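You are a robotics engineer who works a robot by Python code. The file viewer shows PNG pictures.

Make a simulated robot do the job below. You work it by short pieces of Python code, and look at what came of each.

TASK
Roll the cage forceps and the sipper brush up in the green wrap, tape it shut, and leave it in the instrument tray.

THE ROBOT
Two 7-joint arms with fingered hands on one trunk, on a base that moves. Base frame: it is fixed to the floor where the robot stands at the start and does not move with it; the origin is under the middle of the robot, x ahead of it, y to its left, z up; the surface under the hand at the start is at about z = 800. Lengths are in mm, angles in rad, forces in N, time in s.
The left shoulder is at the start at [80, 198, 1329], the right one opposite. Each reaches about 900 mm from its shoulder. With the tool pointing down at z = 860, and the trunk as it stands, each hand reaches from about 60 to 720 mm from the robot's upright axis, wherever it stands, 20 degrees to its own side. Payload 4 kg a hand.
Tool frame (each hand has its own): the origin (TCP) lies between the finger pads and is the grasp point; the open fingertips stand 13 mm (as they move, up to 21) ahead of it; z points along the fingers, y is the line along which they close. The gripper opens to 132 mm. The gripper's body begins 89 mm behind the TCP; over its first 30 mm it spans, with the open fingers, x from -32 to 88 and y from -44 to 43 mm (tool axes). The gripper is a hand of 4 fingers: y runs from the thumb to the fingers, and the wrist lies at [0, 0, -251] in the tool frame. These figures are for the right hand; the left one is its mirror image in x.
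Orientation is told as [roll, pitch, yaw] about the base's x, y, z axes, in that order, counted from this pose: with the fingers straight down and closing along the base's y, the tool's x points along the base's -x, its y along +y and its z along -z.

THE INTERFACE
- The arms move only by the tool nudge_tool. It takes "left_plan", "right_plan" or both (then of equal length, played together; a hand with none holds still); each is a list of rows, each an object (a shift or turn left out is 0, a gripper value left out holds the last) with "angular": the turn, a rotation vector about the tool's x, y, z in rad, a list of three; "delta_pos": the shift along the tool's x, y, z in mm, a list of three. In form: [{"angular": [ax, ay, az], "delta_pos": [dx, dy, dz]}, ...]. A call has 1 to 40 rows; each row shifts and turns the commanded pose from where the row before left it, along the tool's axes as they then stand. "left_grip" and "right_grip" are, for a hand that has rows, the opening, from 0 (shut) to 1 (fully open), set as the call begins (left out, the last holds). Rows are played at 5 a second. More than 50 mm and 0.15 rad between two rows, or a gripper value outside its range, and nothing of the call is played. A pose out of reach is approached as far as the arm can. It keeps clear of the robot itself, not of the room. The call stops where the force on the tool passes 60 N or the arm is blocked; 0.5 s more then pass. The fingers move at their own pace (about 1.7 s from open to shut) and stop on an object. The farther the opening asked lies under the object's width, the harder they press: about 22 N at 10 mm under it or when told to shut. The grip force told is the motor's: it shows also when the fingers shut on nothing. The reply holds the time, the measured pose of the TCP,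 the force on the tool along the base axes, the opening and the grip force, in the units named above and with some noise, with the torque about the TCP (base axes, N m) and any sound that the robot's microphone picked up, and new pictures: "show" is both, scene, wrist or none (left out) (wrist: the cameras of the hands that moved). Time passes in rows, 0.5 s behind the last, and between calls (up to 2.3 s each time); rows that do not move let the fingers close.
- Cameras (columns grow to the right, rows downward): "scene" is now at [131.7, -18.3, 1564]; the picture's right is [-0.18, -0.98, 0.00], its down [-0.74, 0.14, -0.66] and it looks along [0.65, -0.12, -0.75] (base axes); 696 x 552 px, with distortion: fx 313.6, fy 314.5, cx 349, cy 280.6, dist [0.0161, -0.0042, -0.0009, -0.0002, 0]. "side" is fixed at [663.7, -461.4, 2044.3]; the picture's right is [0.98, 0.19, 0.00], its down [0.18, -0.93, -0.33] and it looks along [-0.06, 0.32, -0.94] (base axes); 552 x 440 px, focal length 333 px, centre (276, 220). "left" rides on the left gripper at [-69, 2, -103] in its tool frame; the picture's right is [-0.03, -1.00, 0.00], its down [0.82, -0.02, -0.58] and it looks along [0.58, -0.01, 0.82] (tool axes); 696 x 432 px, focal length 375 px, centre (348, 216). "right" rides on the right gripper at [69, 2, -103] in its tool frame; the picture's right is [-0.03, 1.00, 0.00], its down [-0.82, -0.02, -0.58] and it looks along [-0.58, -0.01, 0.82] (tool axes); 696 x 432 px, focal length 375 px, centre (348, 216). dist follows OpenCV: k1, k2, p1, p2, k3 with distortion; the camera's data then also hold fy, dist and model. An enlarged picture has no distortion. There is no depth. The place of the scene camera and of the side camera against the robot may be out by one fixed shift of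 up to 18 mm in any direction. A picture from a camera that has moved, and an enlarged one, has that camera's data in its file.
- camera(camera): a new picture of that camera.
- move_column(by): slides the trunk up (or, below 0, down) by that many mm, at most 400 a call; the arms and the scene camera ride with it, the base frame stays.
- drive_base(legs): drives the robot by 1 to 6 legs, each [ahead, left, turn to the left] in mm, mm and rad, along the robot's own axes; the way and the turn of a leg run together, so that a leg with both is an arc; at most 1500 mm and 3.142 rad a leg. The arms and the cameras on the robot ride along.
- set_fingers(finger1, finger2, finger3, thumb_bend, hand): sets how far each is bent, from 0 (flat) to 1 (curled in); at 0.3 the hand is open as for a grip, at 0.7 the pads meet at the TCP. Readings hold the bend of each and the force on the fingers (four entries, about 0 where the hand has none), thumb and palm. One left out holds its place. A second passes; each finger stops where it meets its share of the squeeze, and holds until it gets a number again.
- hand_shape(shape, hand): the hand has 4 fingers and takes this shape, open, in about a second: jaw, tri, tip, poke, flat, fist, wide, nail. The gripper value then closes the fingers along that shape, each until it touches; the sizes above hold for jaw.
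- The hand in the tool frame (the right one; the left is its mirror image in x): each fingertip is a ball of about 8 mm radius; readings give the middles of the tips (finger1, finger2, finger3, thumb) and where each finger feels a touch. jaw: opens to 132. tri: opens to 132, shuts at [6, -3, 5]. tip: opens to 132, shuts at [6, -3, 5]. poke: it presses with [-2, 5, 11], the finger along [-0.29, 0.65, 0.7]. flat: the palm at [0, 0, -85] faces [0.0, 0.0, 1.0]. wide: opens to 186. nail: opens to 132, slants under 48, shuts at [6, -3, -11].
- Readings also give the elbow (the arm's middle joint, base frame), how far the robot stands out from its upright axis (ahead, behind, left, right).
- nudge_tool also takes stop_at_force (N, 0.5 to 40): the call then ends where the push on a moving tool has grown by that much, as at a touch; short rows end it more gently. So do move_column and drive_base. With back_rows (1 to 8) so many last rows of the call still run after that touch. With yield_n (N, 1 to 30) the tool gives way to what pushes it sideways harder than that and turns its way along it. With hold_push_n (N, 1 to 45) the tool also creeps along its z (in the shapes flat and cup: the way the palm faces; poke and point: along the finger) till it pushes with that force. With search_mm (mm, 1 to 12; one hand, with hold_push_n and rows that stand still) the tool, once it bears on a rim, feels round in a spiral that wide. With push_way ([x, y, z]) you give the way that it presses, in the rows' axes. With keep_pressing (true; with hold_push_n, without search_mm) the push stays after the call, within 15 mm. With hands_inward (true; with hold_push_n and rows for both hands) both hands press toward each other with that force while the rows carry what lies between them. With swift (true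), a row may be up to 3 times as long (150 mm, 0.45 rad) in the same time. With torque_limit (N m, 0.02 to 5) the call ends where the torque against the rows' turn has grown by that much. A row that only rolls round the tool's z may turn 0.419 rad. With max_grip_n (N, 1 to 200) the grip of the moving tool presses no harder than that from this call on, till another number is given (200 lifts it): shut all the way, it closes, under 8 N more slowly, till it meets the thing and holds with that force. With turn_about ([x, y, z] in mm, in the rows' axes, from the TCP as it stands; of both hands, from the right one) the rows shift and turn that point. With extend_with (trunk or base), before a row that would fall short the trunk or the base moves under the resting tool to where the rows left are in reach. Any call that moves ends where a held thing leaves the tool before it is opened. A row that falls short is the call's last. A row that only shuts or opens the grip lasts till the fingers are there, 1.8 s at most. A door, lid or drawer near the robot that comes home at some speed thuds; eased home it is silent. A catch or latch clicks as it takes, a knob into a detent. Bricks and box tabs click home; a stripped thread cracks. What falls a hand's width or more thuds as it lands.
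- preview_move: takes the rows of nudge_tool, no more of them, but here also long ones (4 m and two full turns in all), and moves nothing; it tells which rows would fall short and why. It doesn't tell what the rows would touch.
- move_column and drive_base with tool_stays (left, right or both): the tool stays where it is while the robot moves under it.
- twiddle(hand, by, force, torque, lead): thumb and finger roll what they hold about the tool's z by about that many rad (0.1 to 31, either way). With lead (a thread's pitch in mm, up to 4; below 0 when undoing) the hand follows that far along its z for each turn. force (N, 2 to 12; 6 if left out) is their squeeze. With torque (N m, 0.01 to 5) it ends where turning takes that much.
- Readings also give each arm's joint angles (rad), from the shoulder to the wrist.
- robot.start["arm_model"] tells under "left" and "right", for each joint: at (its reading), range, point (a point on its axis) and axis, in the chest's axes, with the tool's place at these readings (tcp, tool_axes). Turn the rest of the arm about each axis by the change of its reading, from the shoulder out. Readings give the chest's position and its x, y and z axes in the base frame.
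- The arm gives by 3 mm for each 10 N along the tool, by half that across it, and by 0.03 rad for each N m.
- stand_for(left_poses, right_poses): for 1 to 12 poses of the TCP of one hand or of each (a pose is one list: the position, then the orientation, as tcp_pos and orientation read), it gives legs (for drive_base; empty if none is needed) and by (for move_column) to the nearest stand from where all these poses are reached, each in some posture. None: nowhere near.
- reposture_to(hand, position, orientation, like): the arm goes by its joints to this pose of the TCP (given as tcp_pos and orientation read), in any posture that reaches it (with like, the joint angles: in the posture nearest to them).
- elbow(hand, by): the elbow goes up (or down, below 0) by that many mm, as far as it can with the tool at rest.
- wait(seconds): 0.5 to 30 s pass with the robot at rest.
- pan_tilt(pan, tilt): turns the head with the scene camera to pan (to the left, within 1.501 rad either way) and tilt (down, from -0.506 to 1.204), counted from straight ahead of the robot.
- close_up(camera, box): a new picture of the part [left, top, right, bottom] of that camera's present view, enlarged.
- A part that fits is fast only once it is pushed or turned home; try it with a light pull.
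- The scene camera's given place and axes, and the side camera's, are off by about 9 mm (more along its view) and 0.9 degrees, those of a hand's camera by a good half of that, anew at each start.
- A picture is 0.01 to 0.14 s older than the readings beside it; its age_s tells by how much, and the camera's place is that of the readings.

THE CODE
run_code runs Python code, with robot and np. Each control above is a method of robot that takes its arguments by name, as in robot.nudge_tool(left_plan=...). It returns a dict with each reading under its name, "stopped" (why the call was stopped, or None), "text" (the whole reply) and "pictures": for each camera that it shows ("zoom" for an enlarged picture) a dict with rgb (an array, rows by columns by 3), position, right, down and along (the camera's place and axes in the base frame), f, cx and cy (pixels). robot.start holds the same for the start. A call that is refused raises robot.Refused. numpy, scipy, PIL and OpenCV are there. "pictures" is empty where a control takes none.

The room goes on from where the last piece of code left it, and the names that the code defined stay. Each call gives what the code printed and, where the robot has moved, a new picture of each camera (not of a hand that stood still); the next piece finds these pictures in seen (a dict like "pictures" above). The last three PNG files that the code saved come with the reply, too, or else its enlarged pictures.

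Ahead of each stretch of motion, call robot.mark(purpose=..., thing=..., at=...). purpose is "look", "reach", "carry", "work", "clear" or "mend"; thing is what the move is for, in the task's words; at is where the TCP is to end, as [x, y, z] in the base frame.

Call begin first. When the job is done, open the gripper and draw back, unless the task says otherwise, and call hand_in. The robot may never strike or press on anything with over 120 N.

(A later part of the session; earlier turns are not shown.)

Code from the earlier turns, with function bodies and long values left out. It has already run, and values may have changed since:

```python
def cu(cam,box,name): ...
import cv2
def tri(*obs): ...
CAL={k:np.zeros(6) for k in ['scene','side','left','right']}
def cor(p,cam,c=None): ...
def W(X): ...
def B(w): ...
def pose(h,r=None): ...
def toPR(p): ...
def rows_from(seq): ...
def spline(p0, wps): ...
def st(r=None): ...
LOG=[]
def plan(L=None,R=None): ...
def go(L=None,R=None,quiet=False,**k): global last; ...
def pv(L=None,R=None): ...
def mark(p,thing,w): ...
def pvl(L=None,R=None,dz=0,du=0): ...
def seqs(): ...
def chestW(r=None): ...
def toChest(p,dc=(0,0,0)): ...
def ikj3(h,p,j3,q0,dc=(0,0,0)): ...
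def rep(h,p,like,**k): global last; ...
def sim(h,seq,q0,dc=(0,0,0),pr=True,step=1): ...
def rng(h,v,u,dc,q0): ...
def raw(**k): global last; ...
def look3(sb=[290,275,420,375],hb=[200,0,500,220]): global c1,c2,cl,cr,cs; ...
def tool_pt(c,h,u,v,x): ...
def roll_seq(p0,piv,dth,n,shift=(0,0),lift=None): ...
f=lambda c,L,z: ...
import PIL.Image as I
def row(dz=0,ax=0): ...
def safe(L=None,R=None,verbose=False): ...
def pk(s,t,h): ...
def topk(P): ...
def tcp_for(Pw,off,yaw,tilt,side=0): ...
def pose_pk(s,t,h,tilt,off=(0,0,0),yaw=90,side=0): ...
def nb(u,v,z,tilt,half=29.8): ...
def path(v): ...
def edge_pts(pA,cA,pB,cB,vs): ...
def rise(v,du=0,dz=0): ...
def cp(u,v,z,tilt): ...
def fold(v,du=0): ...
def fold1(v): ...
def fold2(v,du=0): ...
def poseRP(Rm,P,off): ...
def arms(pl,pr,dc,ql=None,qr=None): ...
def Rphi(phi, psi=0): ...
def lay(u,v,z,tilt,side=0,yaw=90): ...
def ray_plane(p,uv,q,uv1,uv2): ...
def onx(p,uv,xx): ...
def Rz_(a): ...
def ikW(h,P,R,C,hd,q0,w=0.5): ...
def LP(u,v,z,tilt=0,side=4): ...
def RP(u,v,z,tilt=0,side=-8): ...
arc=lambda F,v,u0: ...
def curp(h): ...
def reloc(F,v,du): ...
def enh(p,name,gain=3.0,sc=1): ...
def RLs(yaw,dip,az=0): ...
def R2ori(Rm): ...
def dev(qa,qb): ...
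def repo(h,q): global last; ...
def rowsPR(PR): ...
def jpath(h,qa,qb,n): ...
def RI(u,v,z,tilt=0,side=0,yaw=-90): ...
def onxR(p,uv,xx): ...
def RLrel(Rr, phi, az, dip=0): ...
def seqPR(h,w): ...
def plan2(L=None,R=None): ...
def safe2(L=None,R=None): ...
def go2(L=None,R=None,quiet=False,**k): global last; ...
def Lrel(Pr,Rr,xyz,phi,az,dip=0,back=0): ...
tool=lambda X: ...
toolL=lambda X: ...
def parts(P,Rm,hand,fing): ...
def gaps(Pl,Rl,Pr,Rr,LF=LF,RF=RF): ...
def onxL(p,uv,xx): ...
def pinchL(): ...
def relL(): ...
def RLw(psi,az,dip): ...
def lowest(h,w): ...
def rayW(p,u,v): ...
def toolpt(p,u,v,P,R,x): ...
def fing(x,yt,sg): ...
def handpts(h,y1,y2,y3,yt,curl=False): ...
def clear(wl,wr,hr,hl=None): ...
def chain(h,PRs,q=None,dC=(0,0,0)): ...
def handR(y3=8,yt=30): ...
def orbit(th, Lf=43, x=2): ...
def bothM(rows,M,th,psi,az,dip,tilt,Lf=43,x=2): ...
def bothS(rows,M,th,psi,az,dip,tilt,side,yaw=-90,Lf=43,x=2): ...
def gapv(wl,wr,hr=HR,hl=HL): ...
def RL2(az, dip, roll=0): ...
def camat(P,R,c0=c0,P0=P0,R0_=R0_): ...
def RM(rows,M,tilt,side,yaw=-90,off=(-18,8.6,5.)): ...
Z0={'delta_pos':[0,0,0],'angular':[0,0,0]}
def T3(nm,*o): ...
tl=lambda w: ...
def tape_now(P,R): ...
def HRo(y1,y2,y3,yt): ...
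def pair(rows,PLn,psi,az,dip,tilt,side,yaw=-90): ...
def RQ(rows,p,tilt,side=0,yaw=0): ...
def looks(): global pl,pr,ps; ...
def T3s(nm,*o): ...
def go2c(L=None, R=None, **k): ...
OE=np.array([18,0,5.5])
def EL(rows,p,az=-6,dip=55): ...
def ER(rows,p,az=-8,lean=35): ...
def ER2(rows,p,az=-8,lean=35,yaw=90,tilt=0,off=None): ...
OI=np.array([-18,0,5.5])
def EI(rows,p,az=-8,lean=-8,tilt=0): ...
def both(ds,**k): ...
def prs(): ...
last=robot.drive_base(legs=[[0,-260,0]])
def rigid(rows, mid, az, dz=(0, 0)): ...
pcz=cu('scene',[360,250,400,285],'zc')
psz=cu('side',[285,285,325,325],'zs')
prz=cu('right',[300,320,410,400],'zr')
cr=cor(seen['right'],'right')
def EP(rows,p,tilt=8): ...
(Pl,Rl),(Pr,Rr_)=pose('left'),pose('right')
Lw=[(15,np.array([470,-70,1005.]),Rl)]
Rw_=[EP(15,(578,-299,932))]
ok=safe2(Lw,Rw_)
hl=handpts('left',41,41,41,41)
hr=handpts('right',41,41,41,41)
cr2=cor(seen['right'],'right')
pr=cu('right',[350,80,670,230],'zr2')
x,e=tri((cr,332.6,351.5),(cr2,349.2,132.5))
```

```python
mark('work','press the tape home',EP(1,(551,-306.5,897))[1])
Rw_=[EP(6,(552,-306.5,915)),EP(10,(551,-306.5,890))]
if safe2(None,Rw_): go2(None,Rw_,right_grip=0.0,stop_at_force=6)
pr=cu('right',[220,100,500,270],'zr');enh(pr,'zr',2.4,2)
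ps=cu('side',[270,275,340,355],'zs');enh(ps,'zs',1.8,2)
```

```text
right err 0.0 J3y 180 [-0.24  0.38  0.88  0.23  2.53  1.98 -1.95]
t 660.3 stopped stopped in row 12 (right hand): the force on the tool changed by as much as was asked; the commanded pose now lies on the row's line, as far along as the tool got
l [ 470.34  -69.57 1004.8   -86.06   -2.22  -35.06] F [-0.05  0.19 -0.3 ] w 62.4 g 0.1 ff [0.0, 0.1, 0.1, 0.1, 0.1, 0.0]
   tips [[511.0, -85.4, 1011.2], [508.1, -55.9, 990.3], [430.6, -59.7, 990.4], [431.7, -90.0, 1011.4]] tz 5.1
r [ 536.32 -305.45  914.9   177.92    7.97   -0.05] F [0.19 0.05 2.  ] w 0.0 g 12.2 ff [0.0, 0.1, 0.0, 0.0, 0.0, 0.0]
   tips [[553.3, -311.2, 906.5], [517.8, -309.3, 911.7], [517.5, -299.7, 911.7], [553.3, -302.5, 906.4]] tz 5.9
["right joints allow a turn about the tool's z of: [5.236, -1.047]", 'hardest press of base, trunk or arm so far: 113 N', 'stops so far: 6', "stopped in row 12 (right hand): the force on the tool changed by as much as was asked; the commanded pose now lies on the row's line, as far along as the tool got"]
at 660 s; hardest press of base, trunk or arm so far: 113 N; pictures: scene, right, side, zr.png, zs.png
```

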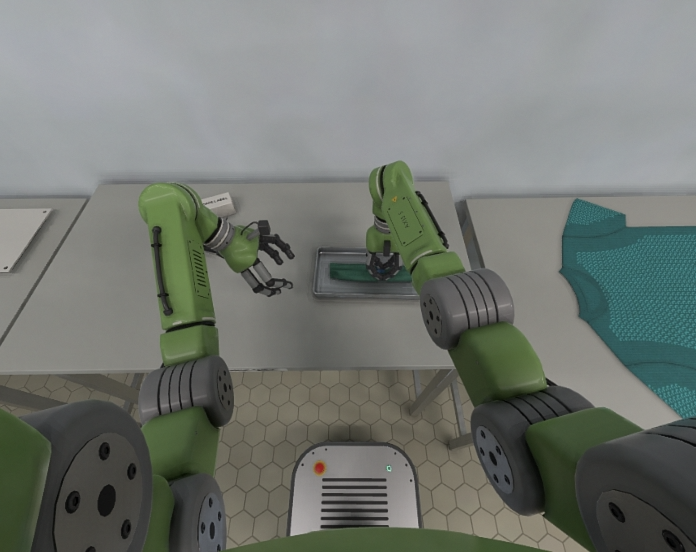

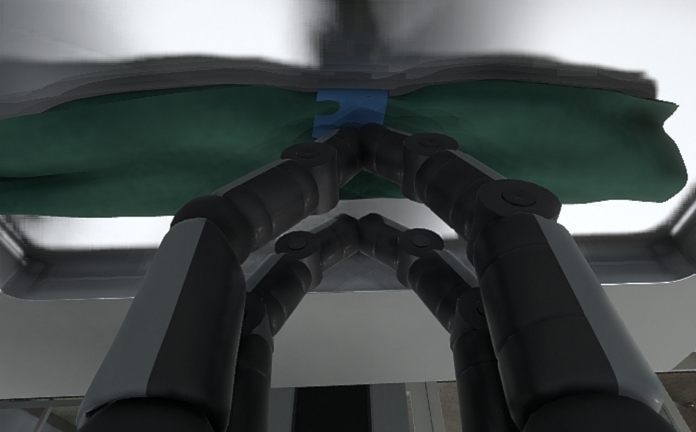

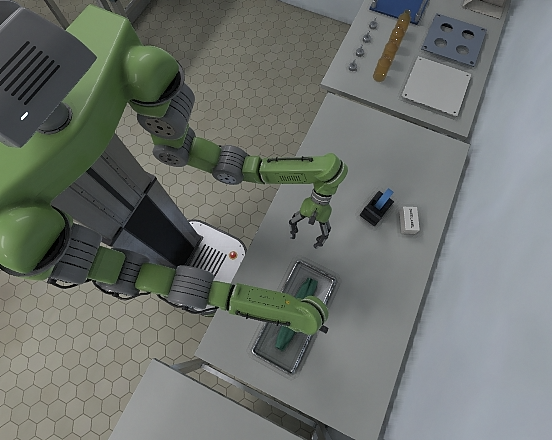

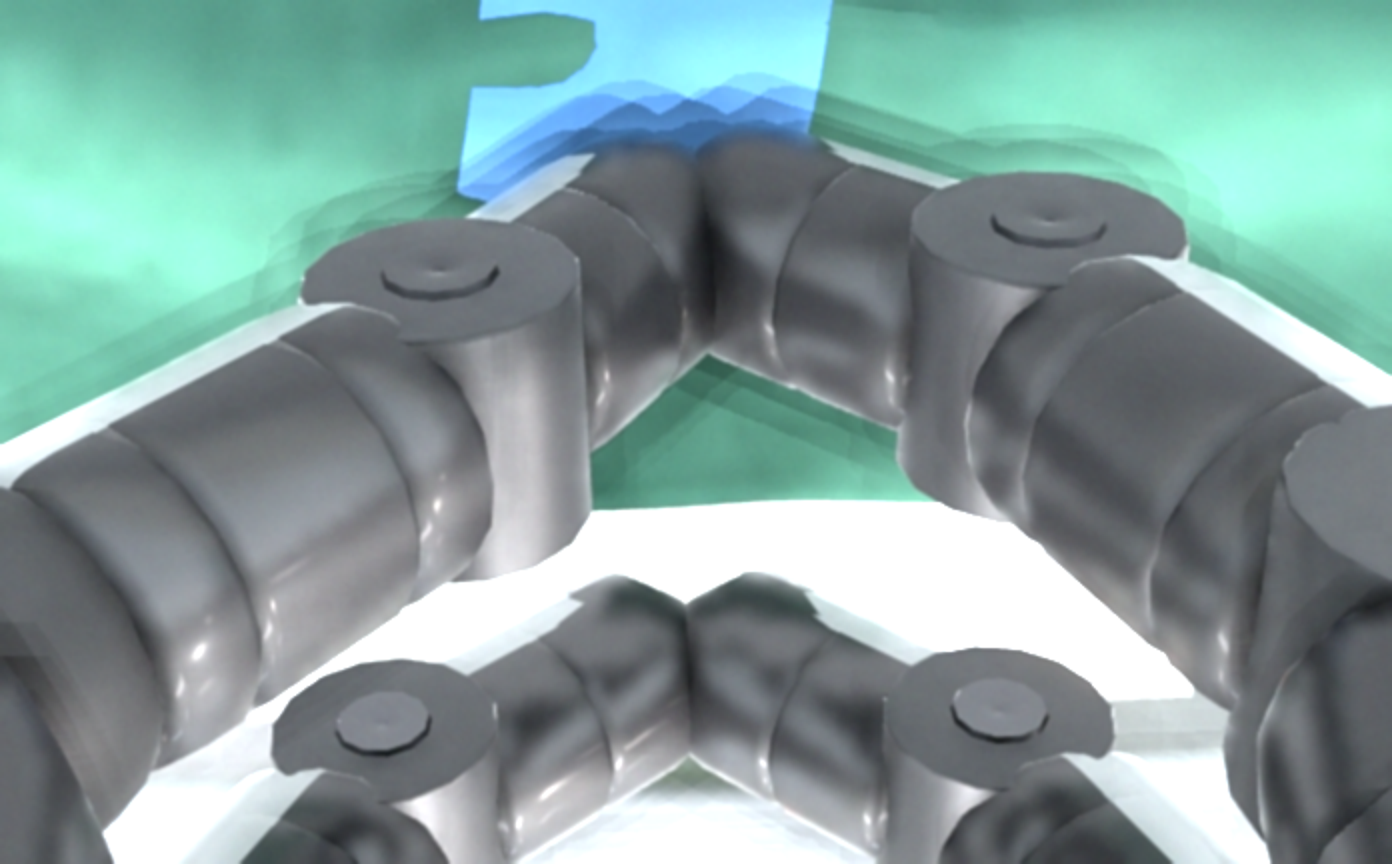

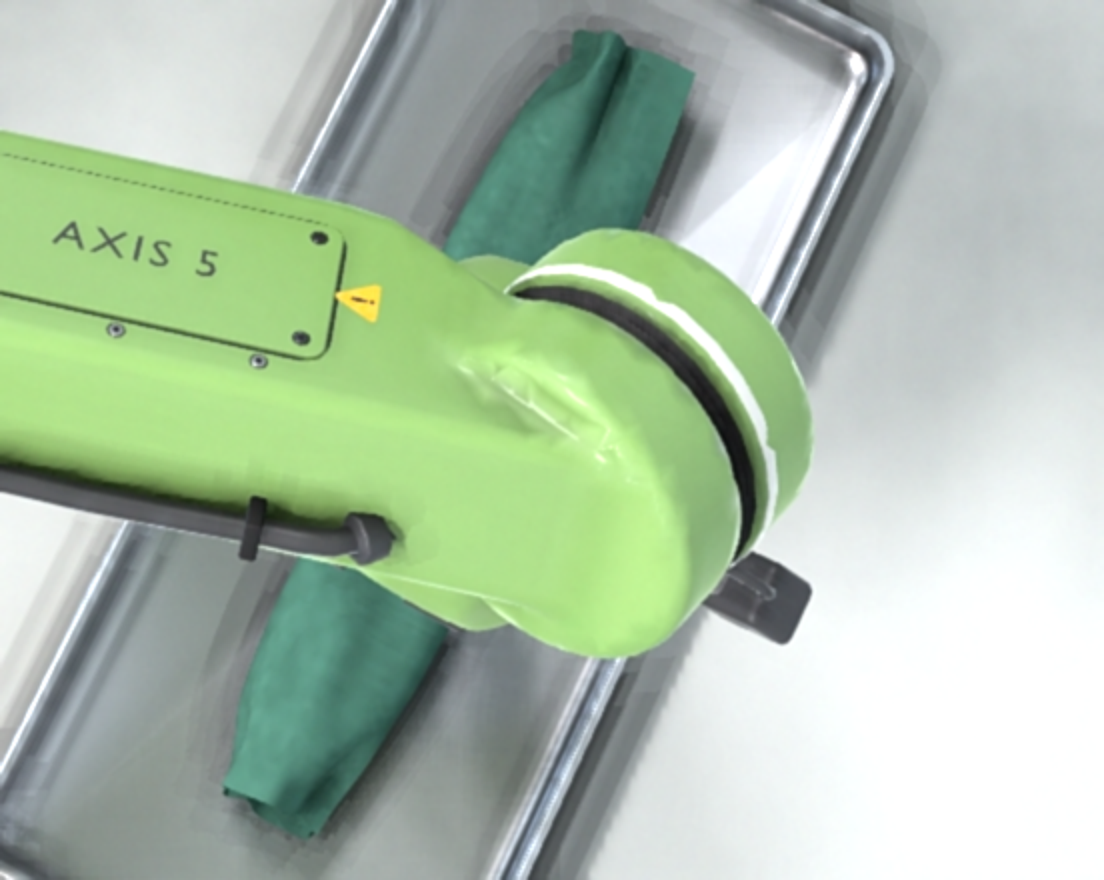

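```python
P,Rr_=pose('right')
go2(None,[(2,P+[0,0,-2.2],Rr_),(3,P+[0,0,-2.25],Rr_)])
pr=cu('right',[260,60,450,180],'zr');enh(pr,'zr',2.4,2)
```

```text
t 661.5 stopped None
l [ 469.71  -69.53 1005.    -86.06   -2.22  -35.06] F [ 0.19  0.05 -0.2 ] w 62.4 g 0.2 ff [0.0, 0.0, 0.1, 0.0, 0.0, 0.1]
   tips [[510.4, -85.3, 1011.4], [507.5, -55.8, 990.5], [430.0, -59.7, 990.6], [431.1, -90.0, 1011.6]] tz 5.1
r [ 534.92 -305.61  914.2   177.81    7.8    -0.1 ] F [-0.12 -0.34  3.5 ] w 0.0 g 11.3 ff [0.1, 0.0, 0.1, 0.0, 0.1, 0.0]
   tips [[551.9, -311.4, 905.8], [516.4, -309.4, 911.0], [516.1, -299.8, 910.9], [551.9, -302.7, 905.7]] tz 5.9
["right joints allow a turn about the tool's z of: [5.236, -1.047]", 'hardest press of base, trunk or arm so far: 113 N', 'stops so far: 6']
at 662 s; hardest press of base, trunk or arm so far: 113 N; pictures: scene, side, zr.png
```

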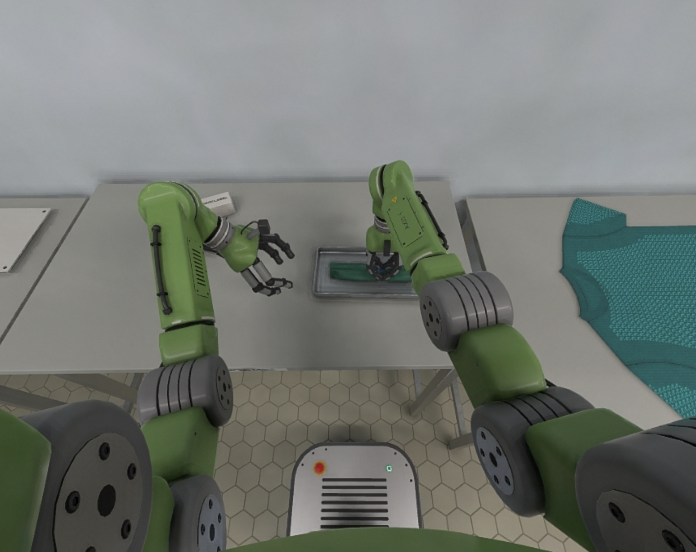

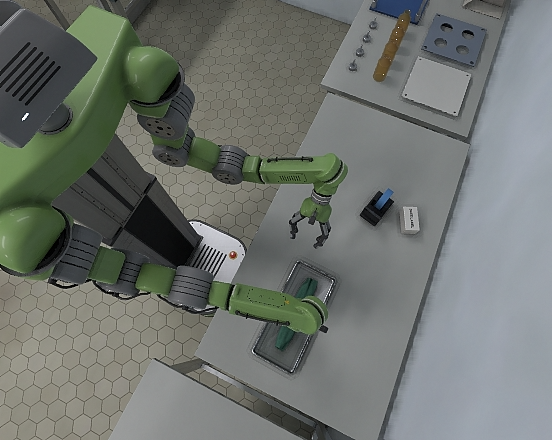

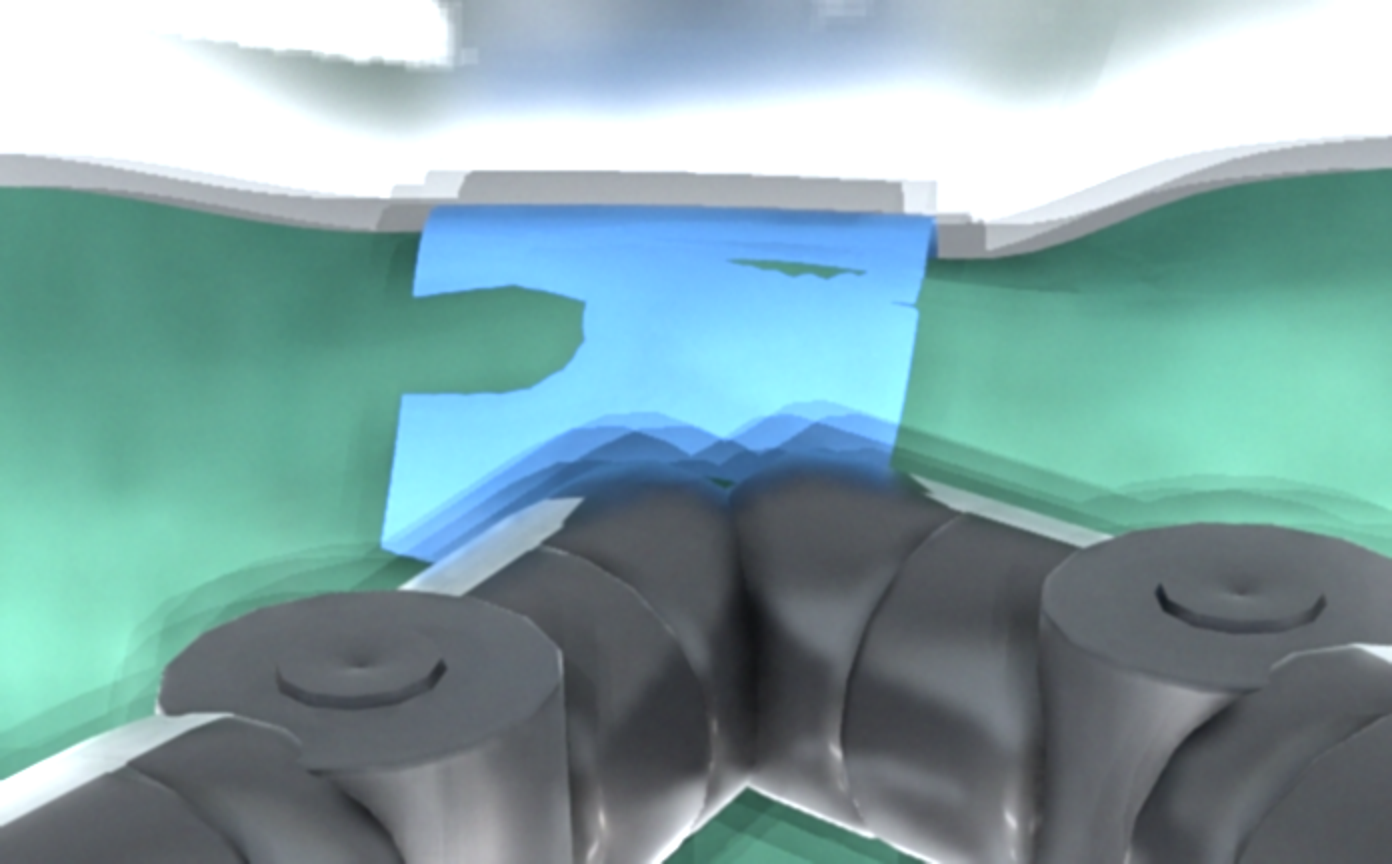

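```python
raw(right_plan=[Z0]*6,hold_push_n=7)
pr=cu('right',[260,60,450,180],'zr');enh(pr,'zr',2.4,2)
```

```text
t 662.9 stopped None
l [ 469.4   -69.51 1005.2   -86.06   -2.22  -35.06] F [-0.06  0.61  0.5 ] w 62.4 g 0.1 ff [0.1, 0.0, 0.0, 0.1, 0.0, 0.0]
   tips [[510.1, -85.3, 1011.6], [507.2, -55.8, 990.7], [429.7, -59.7, 990.8], [430.8, -89.9, 1011.8]] tz 5.1
r [ 535.21 -305.54  913.8   177.81    7.68    0.01] F [-0.55 -0.66  7.6 ] w 0.0 g 12.7 ff [0.0, 0.0, 0.1, 0.0, 0.0, 0.0]
   tips [[552.2, -311.3, 905.4], [516.6, -309.4, 910.6], [516.4, -299.7, 910.5], [552.3, -302.6, 905.3]] tz 5.9
["right joints allow a turn about the tool's z of: [5.236, -1.047]", 'hardest press of base, trunk or arm so far: 113 N', 'stops so far: 6']
at 663 s; hardest press of base, trunk or arm so far: 113 N; pictures: scene, side, zr.png
```

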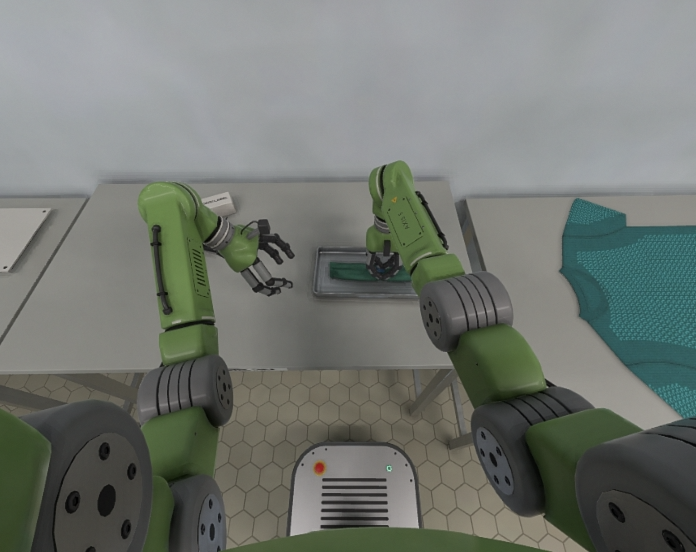

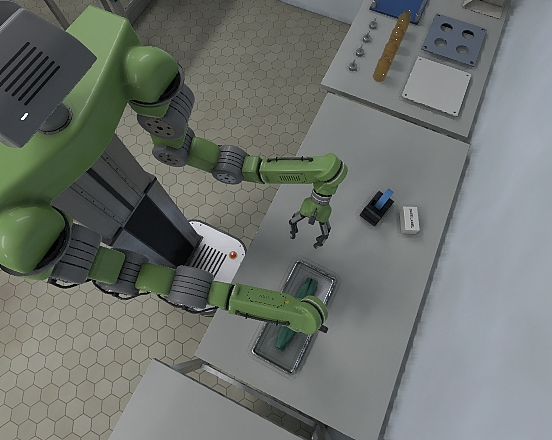

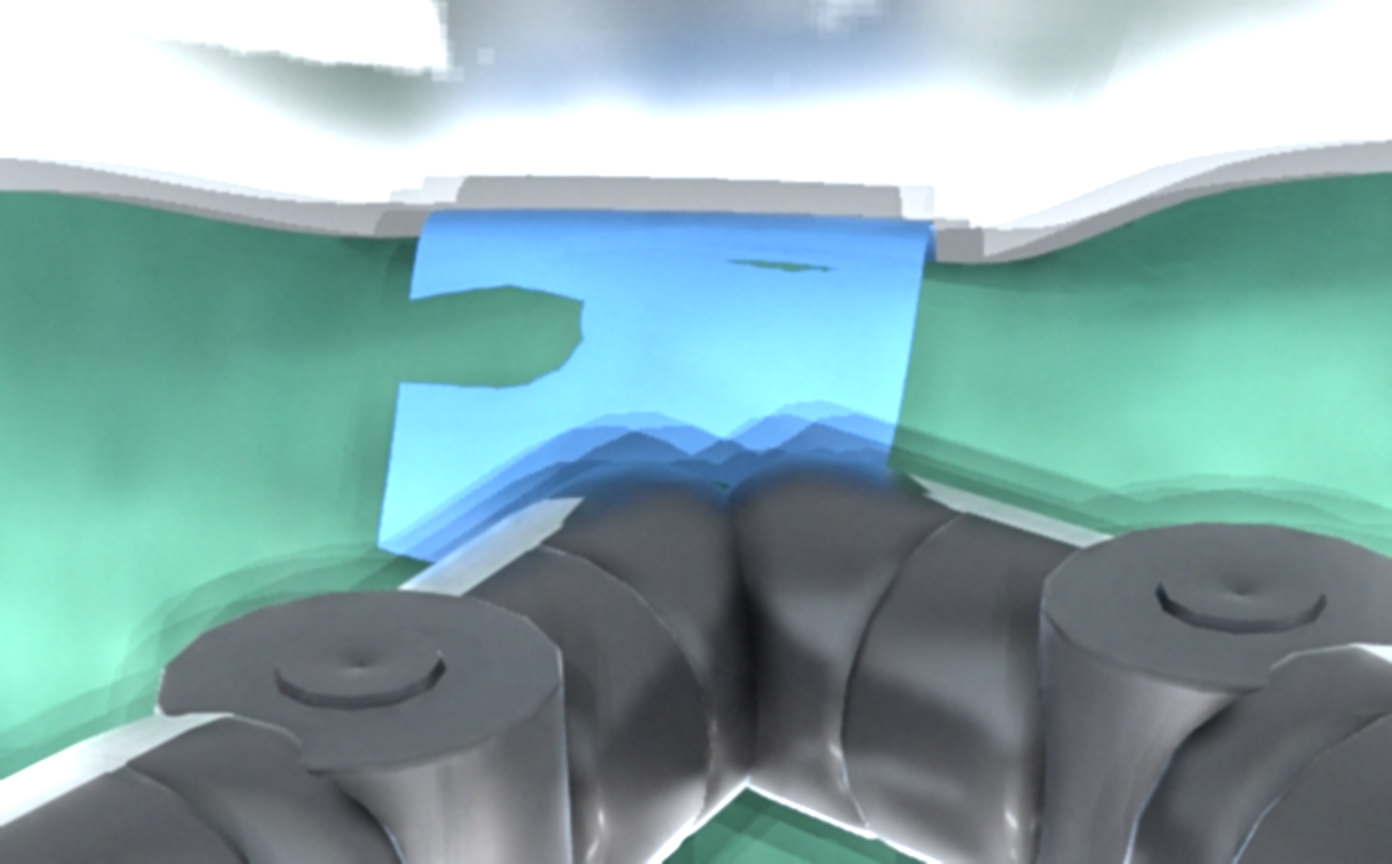

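```python
P,Rr_=pose('right')
mark('clear','the taped roll',P+[6,0,40])
go2c(None,[(3,P+[0,0,14],Rr_),(3,P+[6,0,40],Rr_)])
pr=cu('right',[260,50,460,170],'zr');enh(pr,'zr',2.4,2)
pc=cu('scene',[305,235,450,315],'zc');enh(pc,'zc',1.6,2)
```

```text
t 664.6 stopped None
l [ 469.81  -69.5  1005.1   -86.06   -2.22  -35.06] F [-0.25  0.56 -1.1 ] w 62.4 g 0.1 ff [0.1, 0.1, 0.0, 0.0, 0.0, 0.0]
   tips [[510.5, -85.3, 1011.5], [507.6, -55.8, 990.6], [430.1, -59.7, 990.7], [431.2, -89.9, 1011.7]] tz 5.1
r [ 540.85 -306.54  950.8   177.87    8.08    0.02] F [-0.56  0.16  0.6 ] w 0.0 g 11.9 ff [0.0, 0.1, 0.0, 0.1, 0.1, 0.1]
   tips [[557.8, -312.3, 942.3], [522.5, -312.3, 947.8], [522.1, -300.3, 947.6], [557.7, -302.9, 943.8]] tz 5.5
["right joints allow a turn about the tool's z of: [5.411, -0.873]", 'hardest press of base, trunk or arm so far: 113 N', 'stops so far: 6']
at 666 s; hardest press of base, trunk or arm so far: 113 N; pictures: scene, right, side, zr.png, zc.png
```

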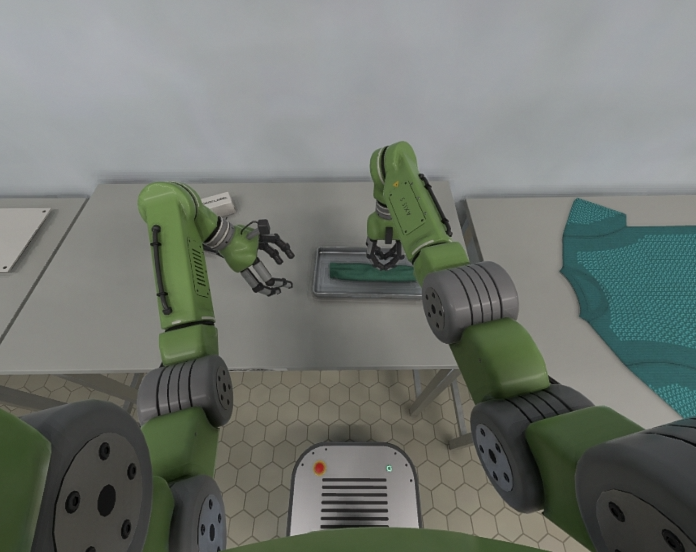

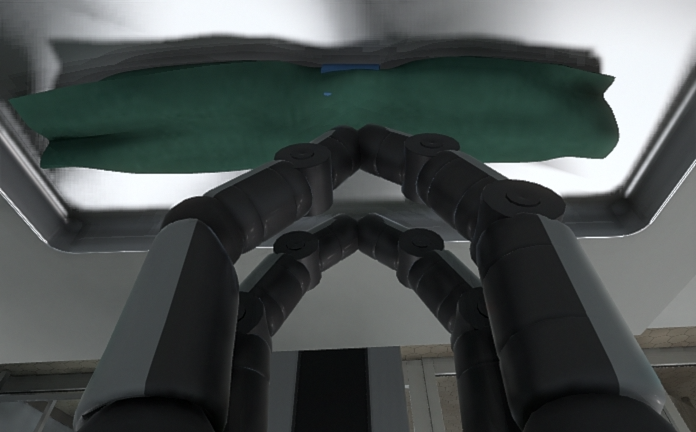

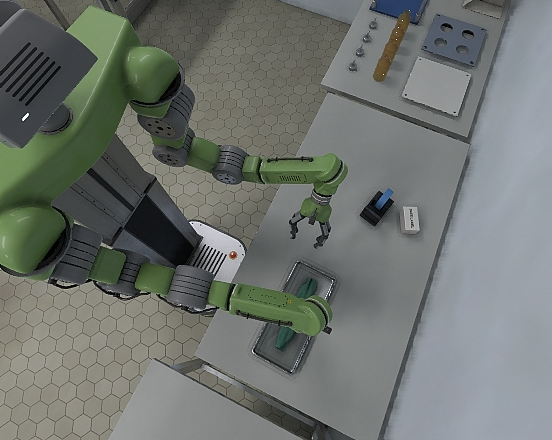

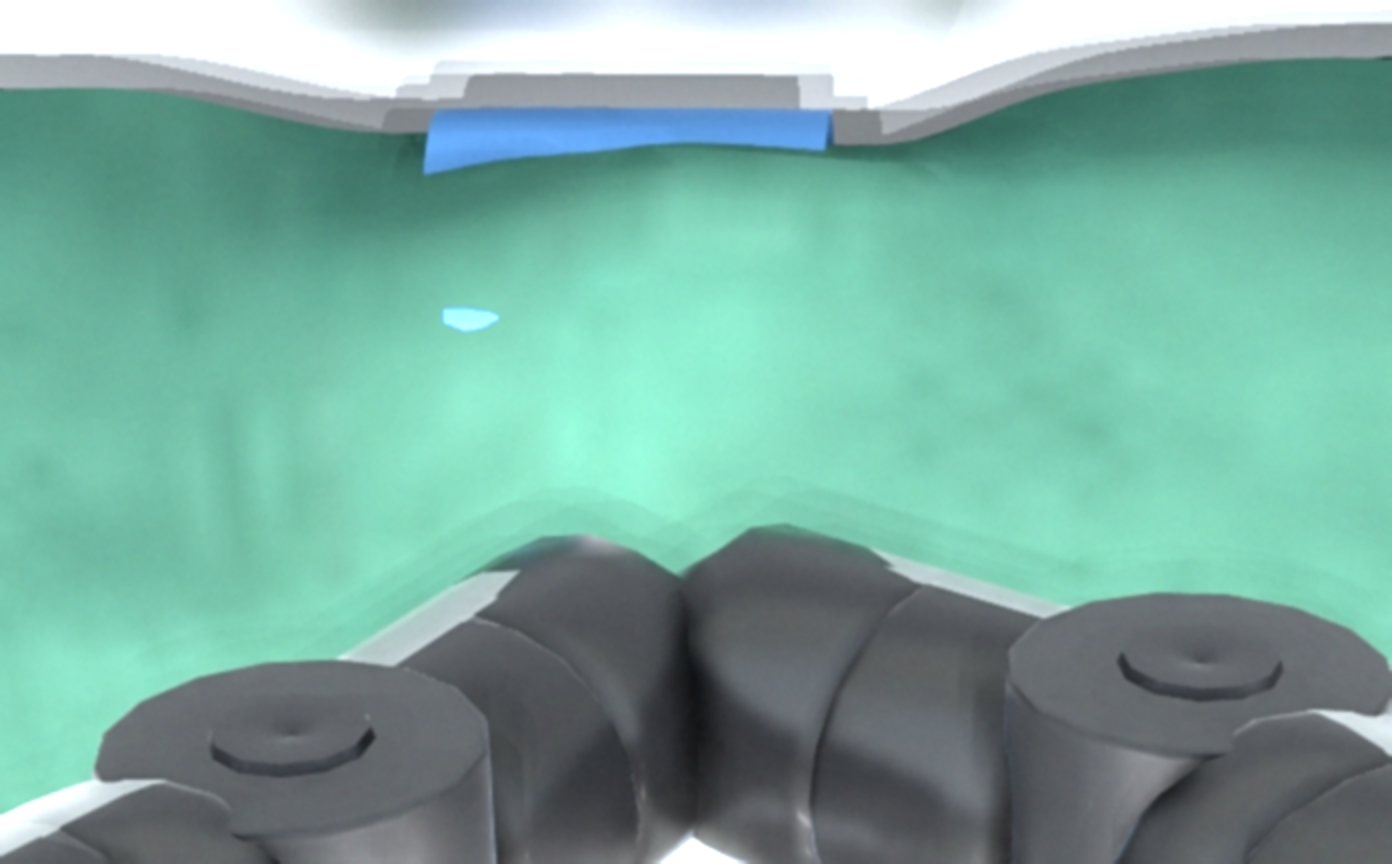

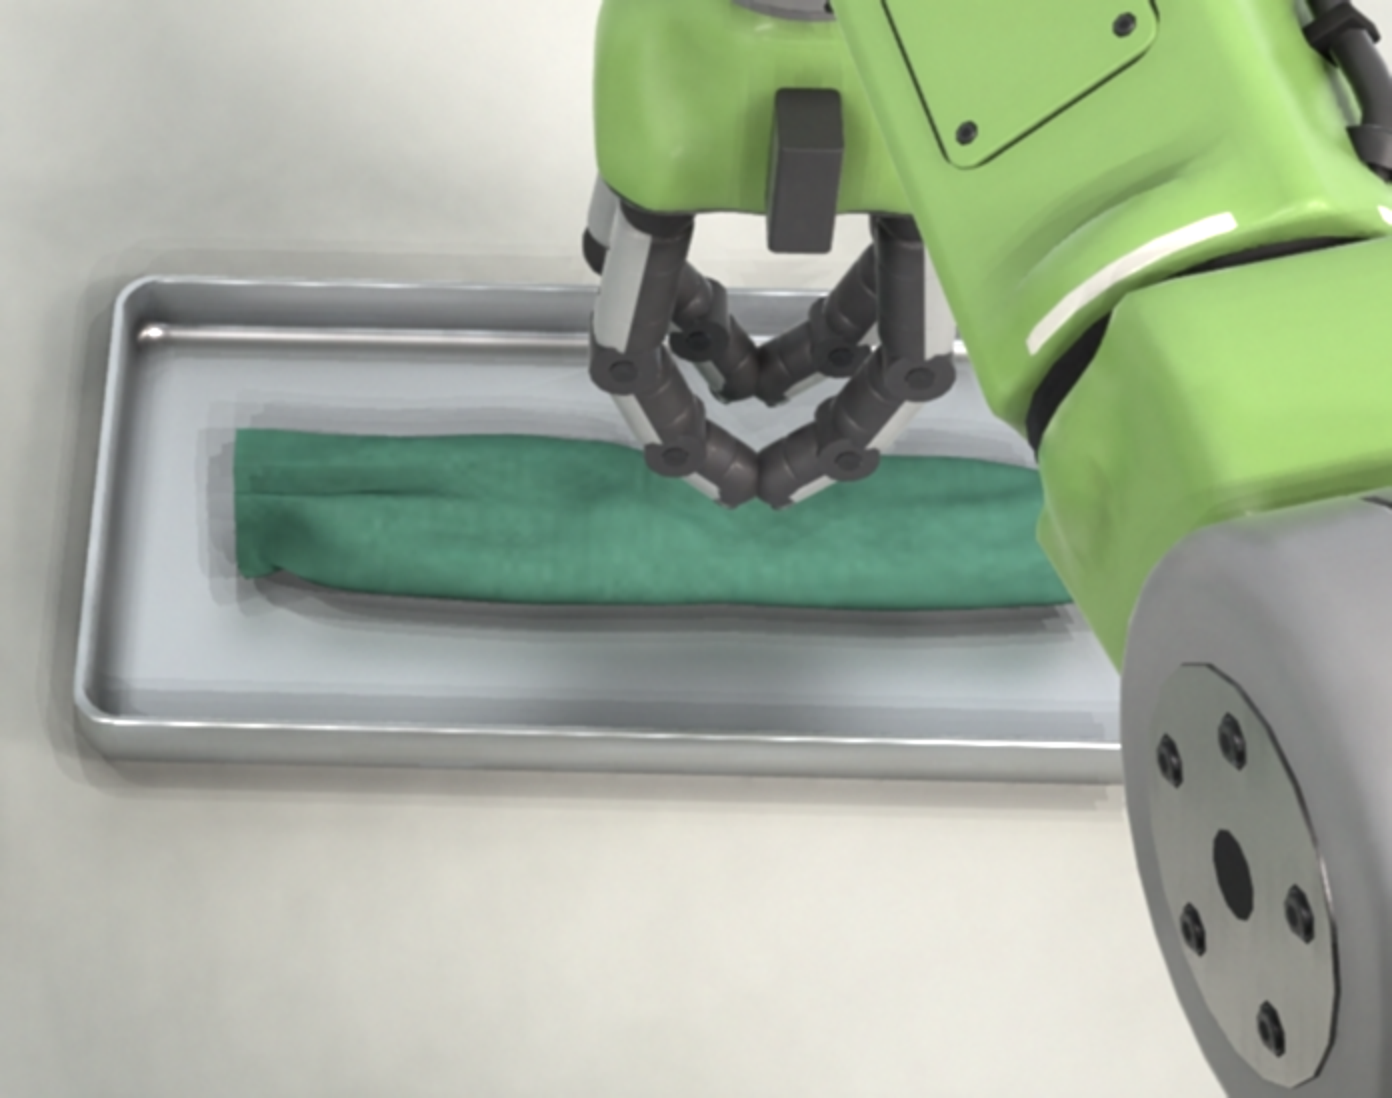

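```python
Rw_=[EP(10,(430,-440,1015),0)]
mark('clear','the taped roll in the instrument tray',Rw_[-1][1])
if safe2(None,Rw_): go2c(None,Rw_,right_grip=0.7)
pc=cu('scene',[300,235,450,315],'zc');enh(pc,'zc',1.6,2)
ps=cu('side',[235,250,355,385],'zs');enh(ps,'zs',1.6,2)
ps2=cu('side',[270,170,440,290],'zs2')
```

```text
right err 0.0 J3y 183 [ 0.02 -0.59  1.61  0.97  2.05  2.63 -2.65]
t 669.1 stopped None
l [ 469.72  -69.94 1005.1   -86.06   -2.22  -35.06] F [ 0.32 -0.02  0.3 ] w 62.4 g 0.0 ff [0.1, 0.0, 0.0, 0.1, 0.0, 0.0]
   tips [[510.4, -85.7, 1011.5], [507.5, -56.2, 990.6], [430.0, -60.1, 990.7], [431.1, -90.4, 1011.7]] tz 5.1
r [ 412.5  -439.37 1020.9   177.96   -0.07    0.34] F [-0.51 -0.03  0.2 ] w 92.3 g 0.1 ff [0.0, 0.0, 0.0, 0.1, 0.0, 0.0]
   tips [[428.3, -493.5, 1014.7], [392.7, -492.4, 1014.4], [396.4, -385.0, 1015.4], [432.2, -386.2, 1015.7]] tz 5.9
["right joints allow a turn about the tool's z of: [5.76, -0.349]", 'hardest press of base, trunk or arm so far: 113 N', 'stops so far: 6']
at 669 s; hardest press of base, trunk or arm so far: 113 N; pictures: scene, right, side, zc.png, zs.png, zs2.png
```

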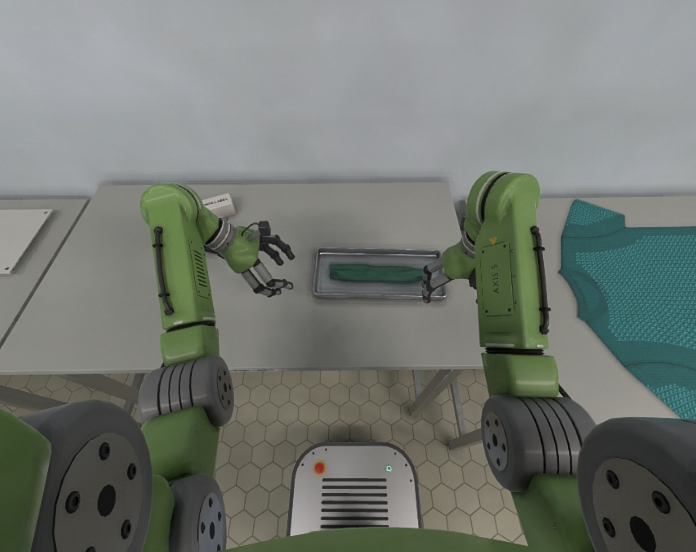

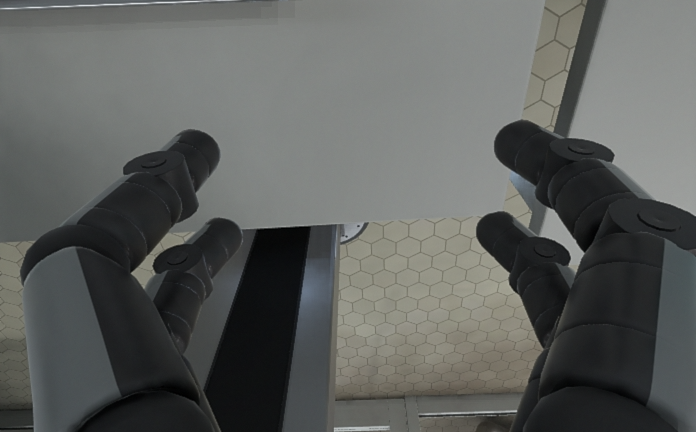

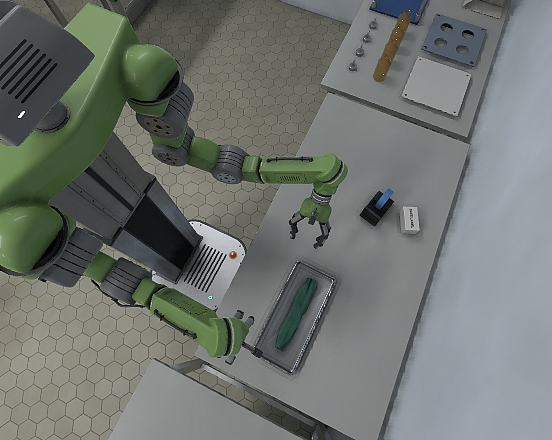

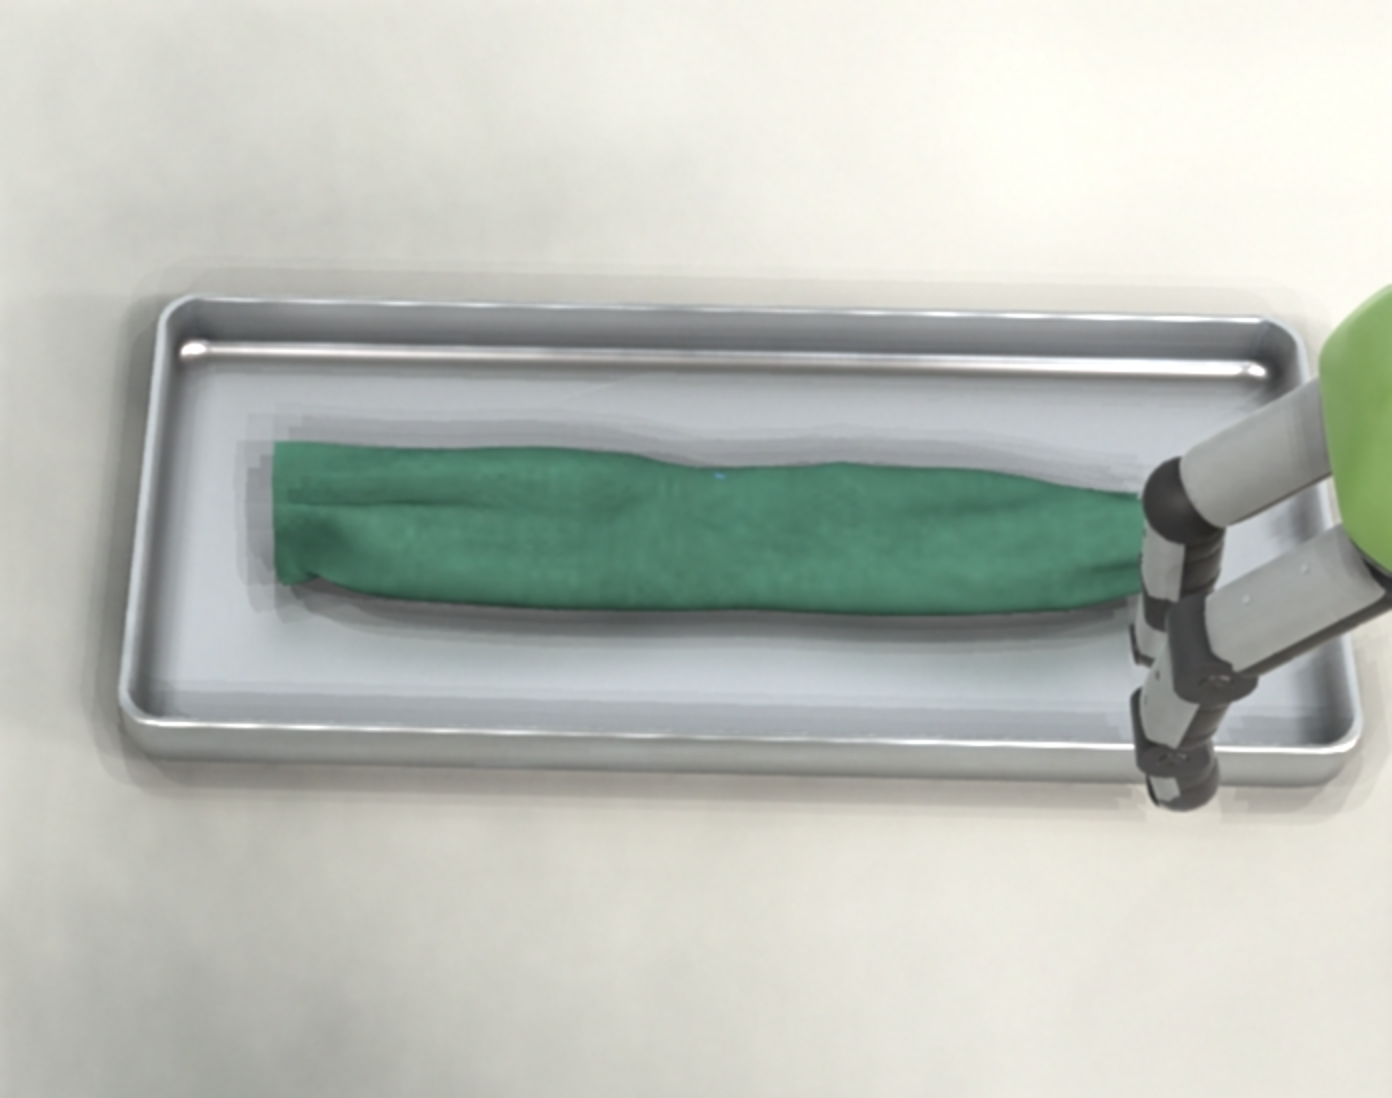

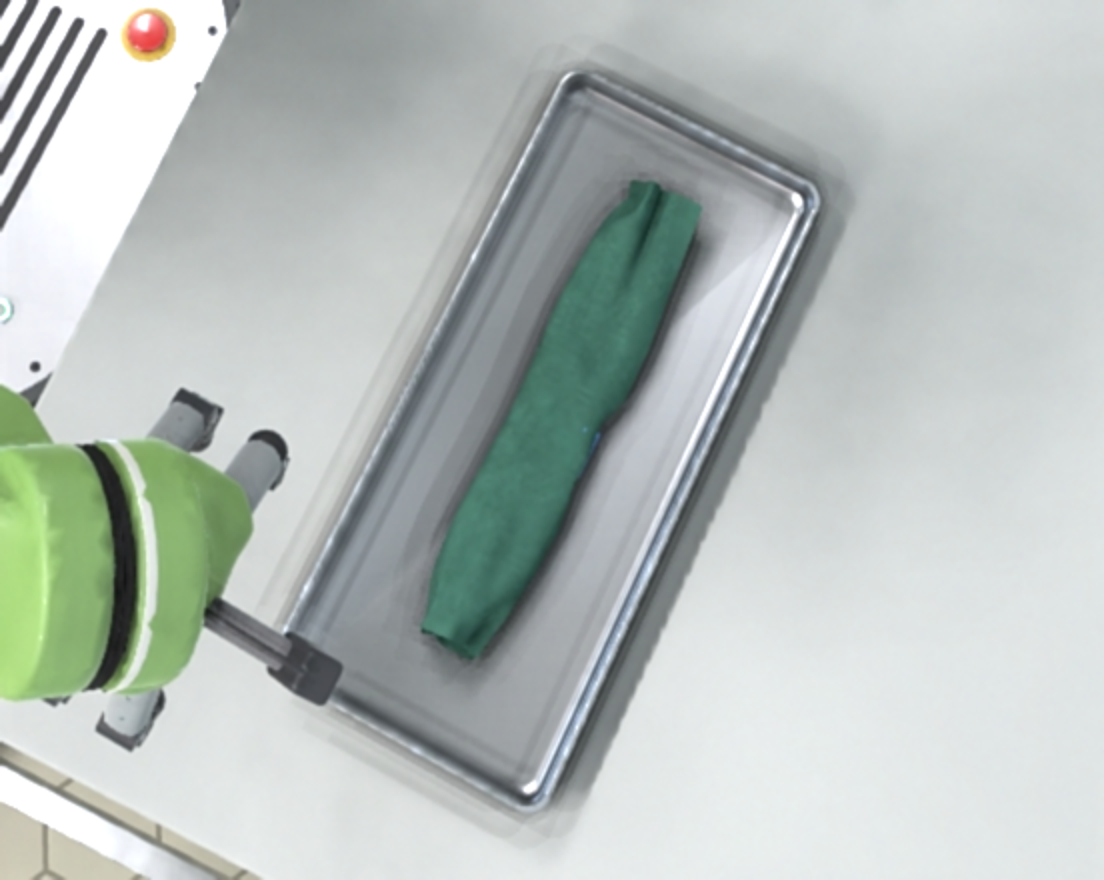

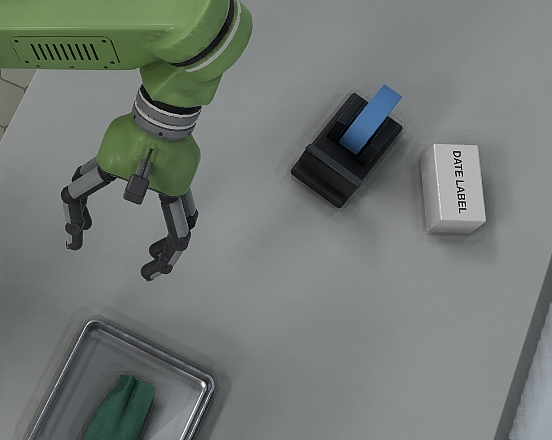

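```python
before=ps['rgb'].astype(float)
last=robot.wait(seconds=4);LOG.append(last)
ps_b=robot.close_up(camera='side',box=[235,250,355,385])['pictures']['zoom']
g=lambda a:cv2.GaussianBlur(a.astype(float),(0,0),2)
mask=lambda a:(a[...,1]-a[...,0]>25)&(a[...,0]<70)
m1,m2=mask(g(before)),mask(g(ps_b['rgb']));print('roll pixels',m1.sum(),m2.sum(),'changed',(m1^m2).sum())
a=robot.start['pictures']['side']['rgb'];b=robot.camera(camera='side')['pictures']['side']['rgb']
im=np.hstack([a[0:440,180:530],b[0:440,180:530]]);I.fromarray(im).resize((1400,880),I.BICUBIC).save('cmp.png')
```

```text
roll pixels 9191 9184 changed 79
at 673 s; hardest press of base, trunk or arm so far: 113 N; pictures: scene, side, cmp.png
```

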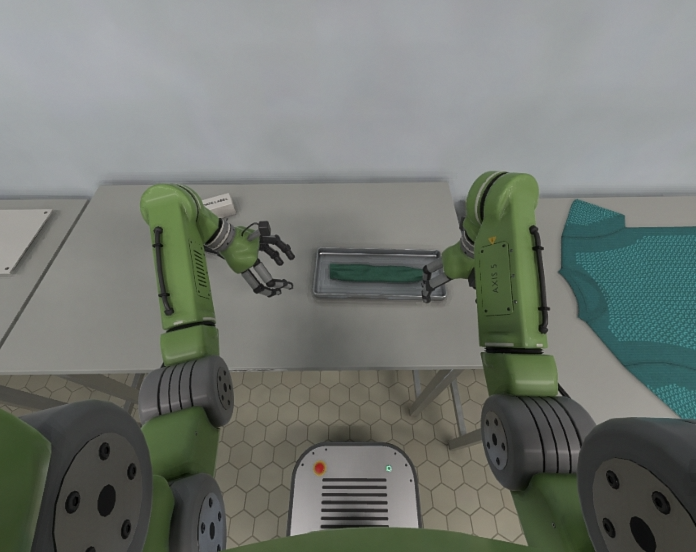

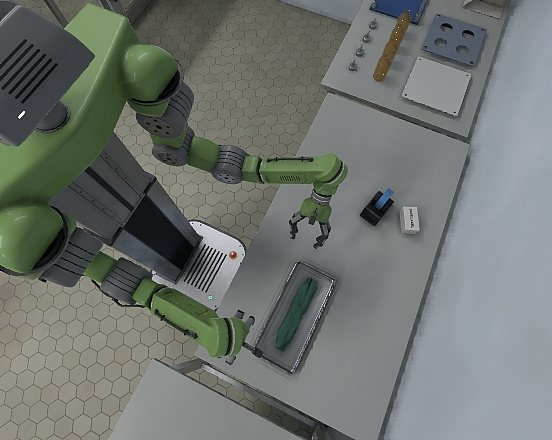

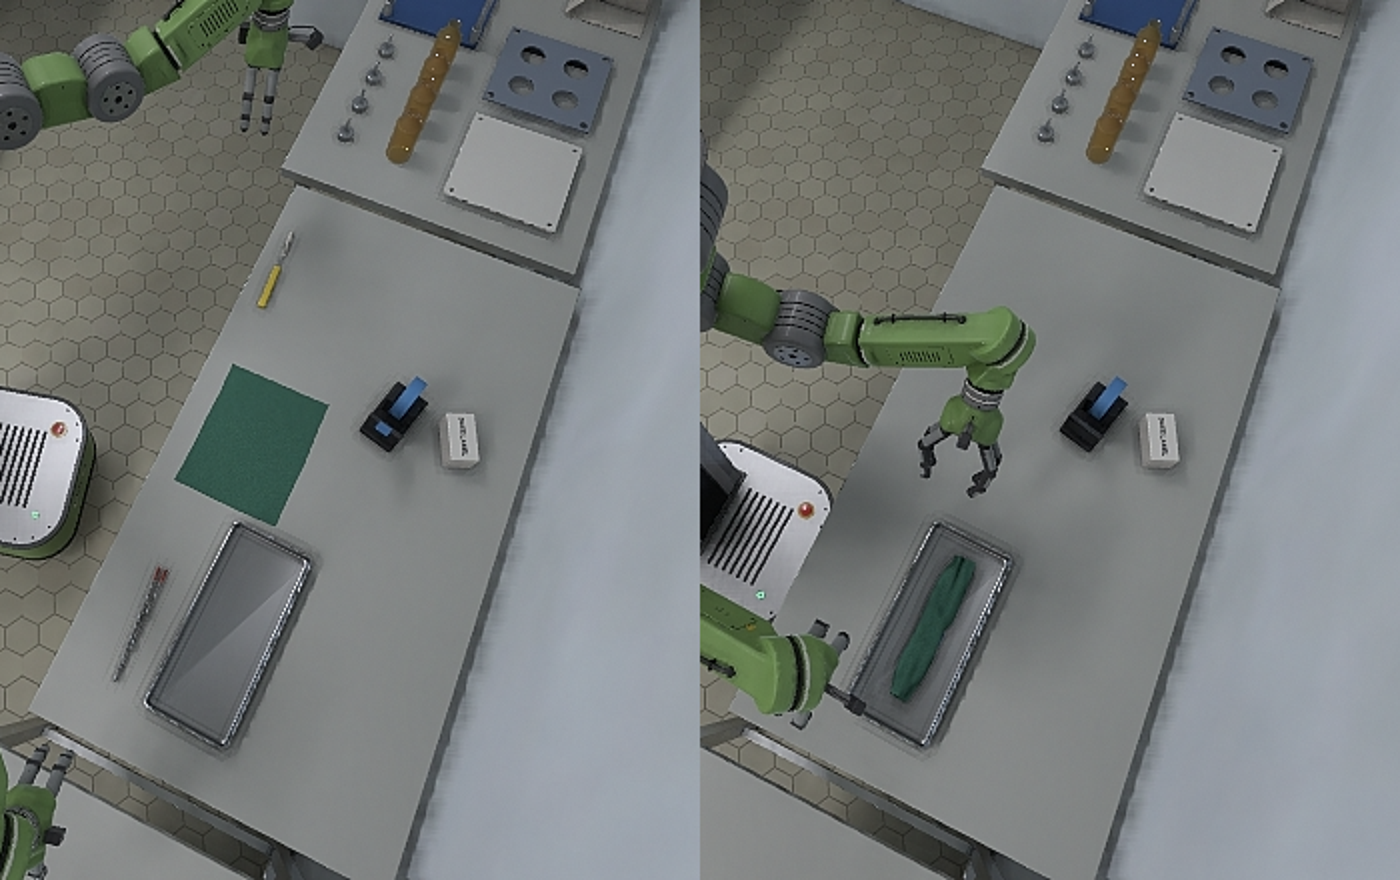

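Request:
hand_in()

```text
Handed in.
```

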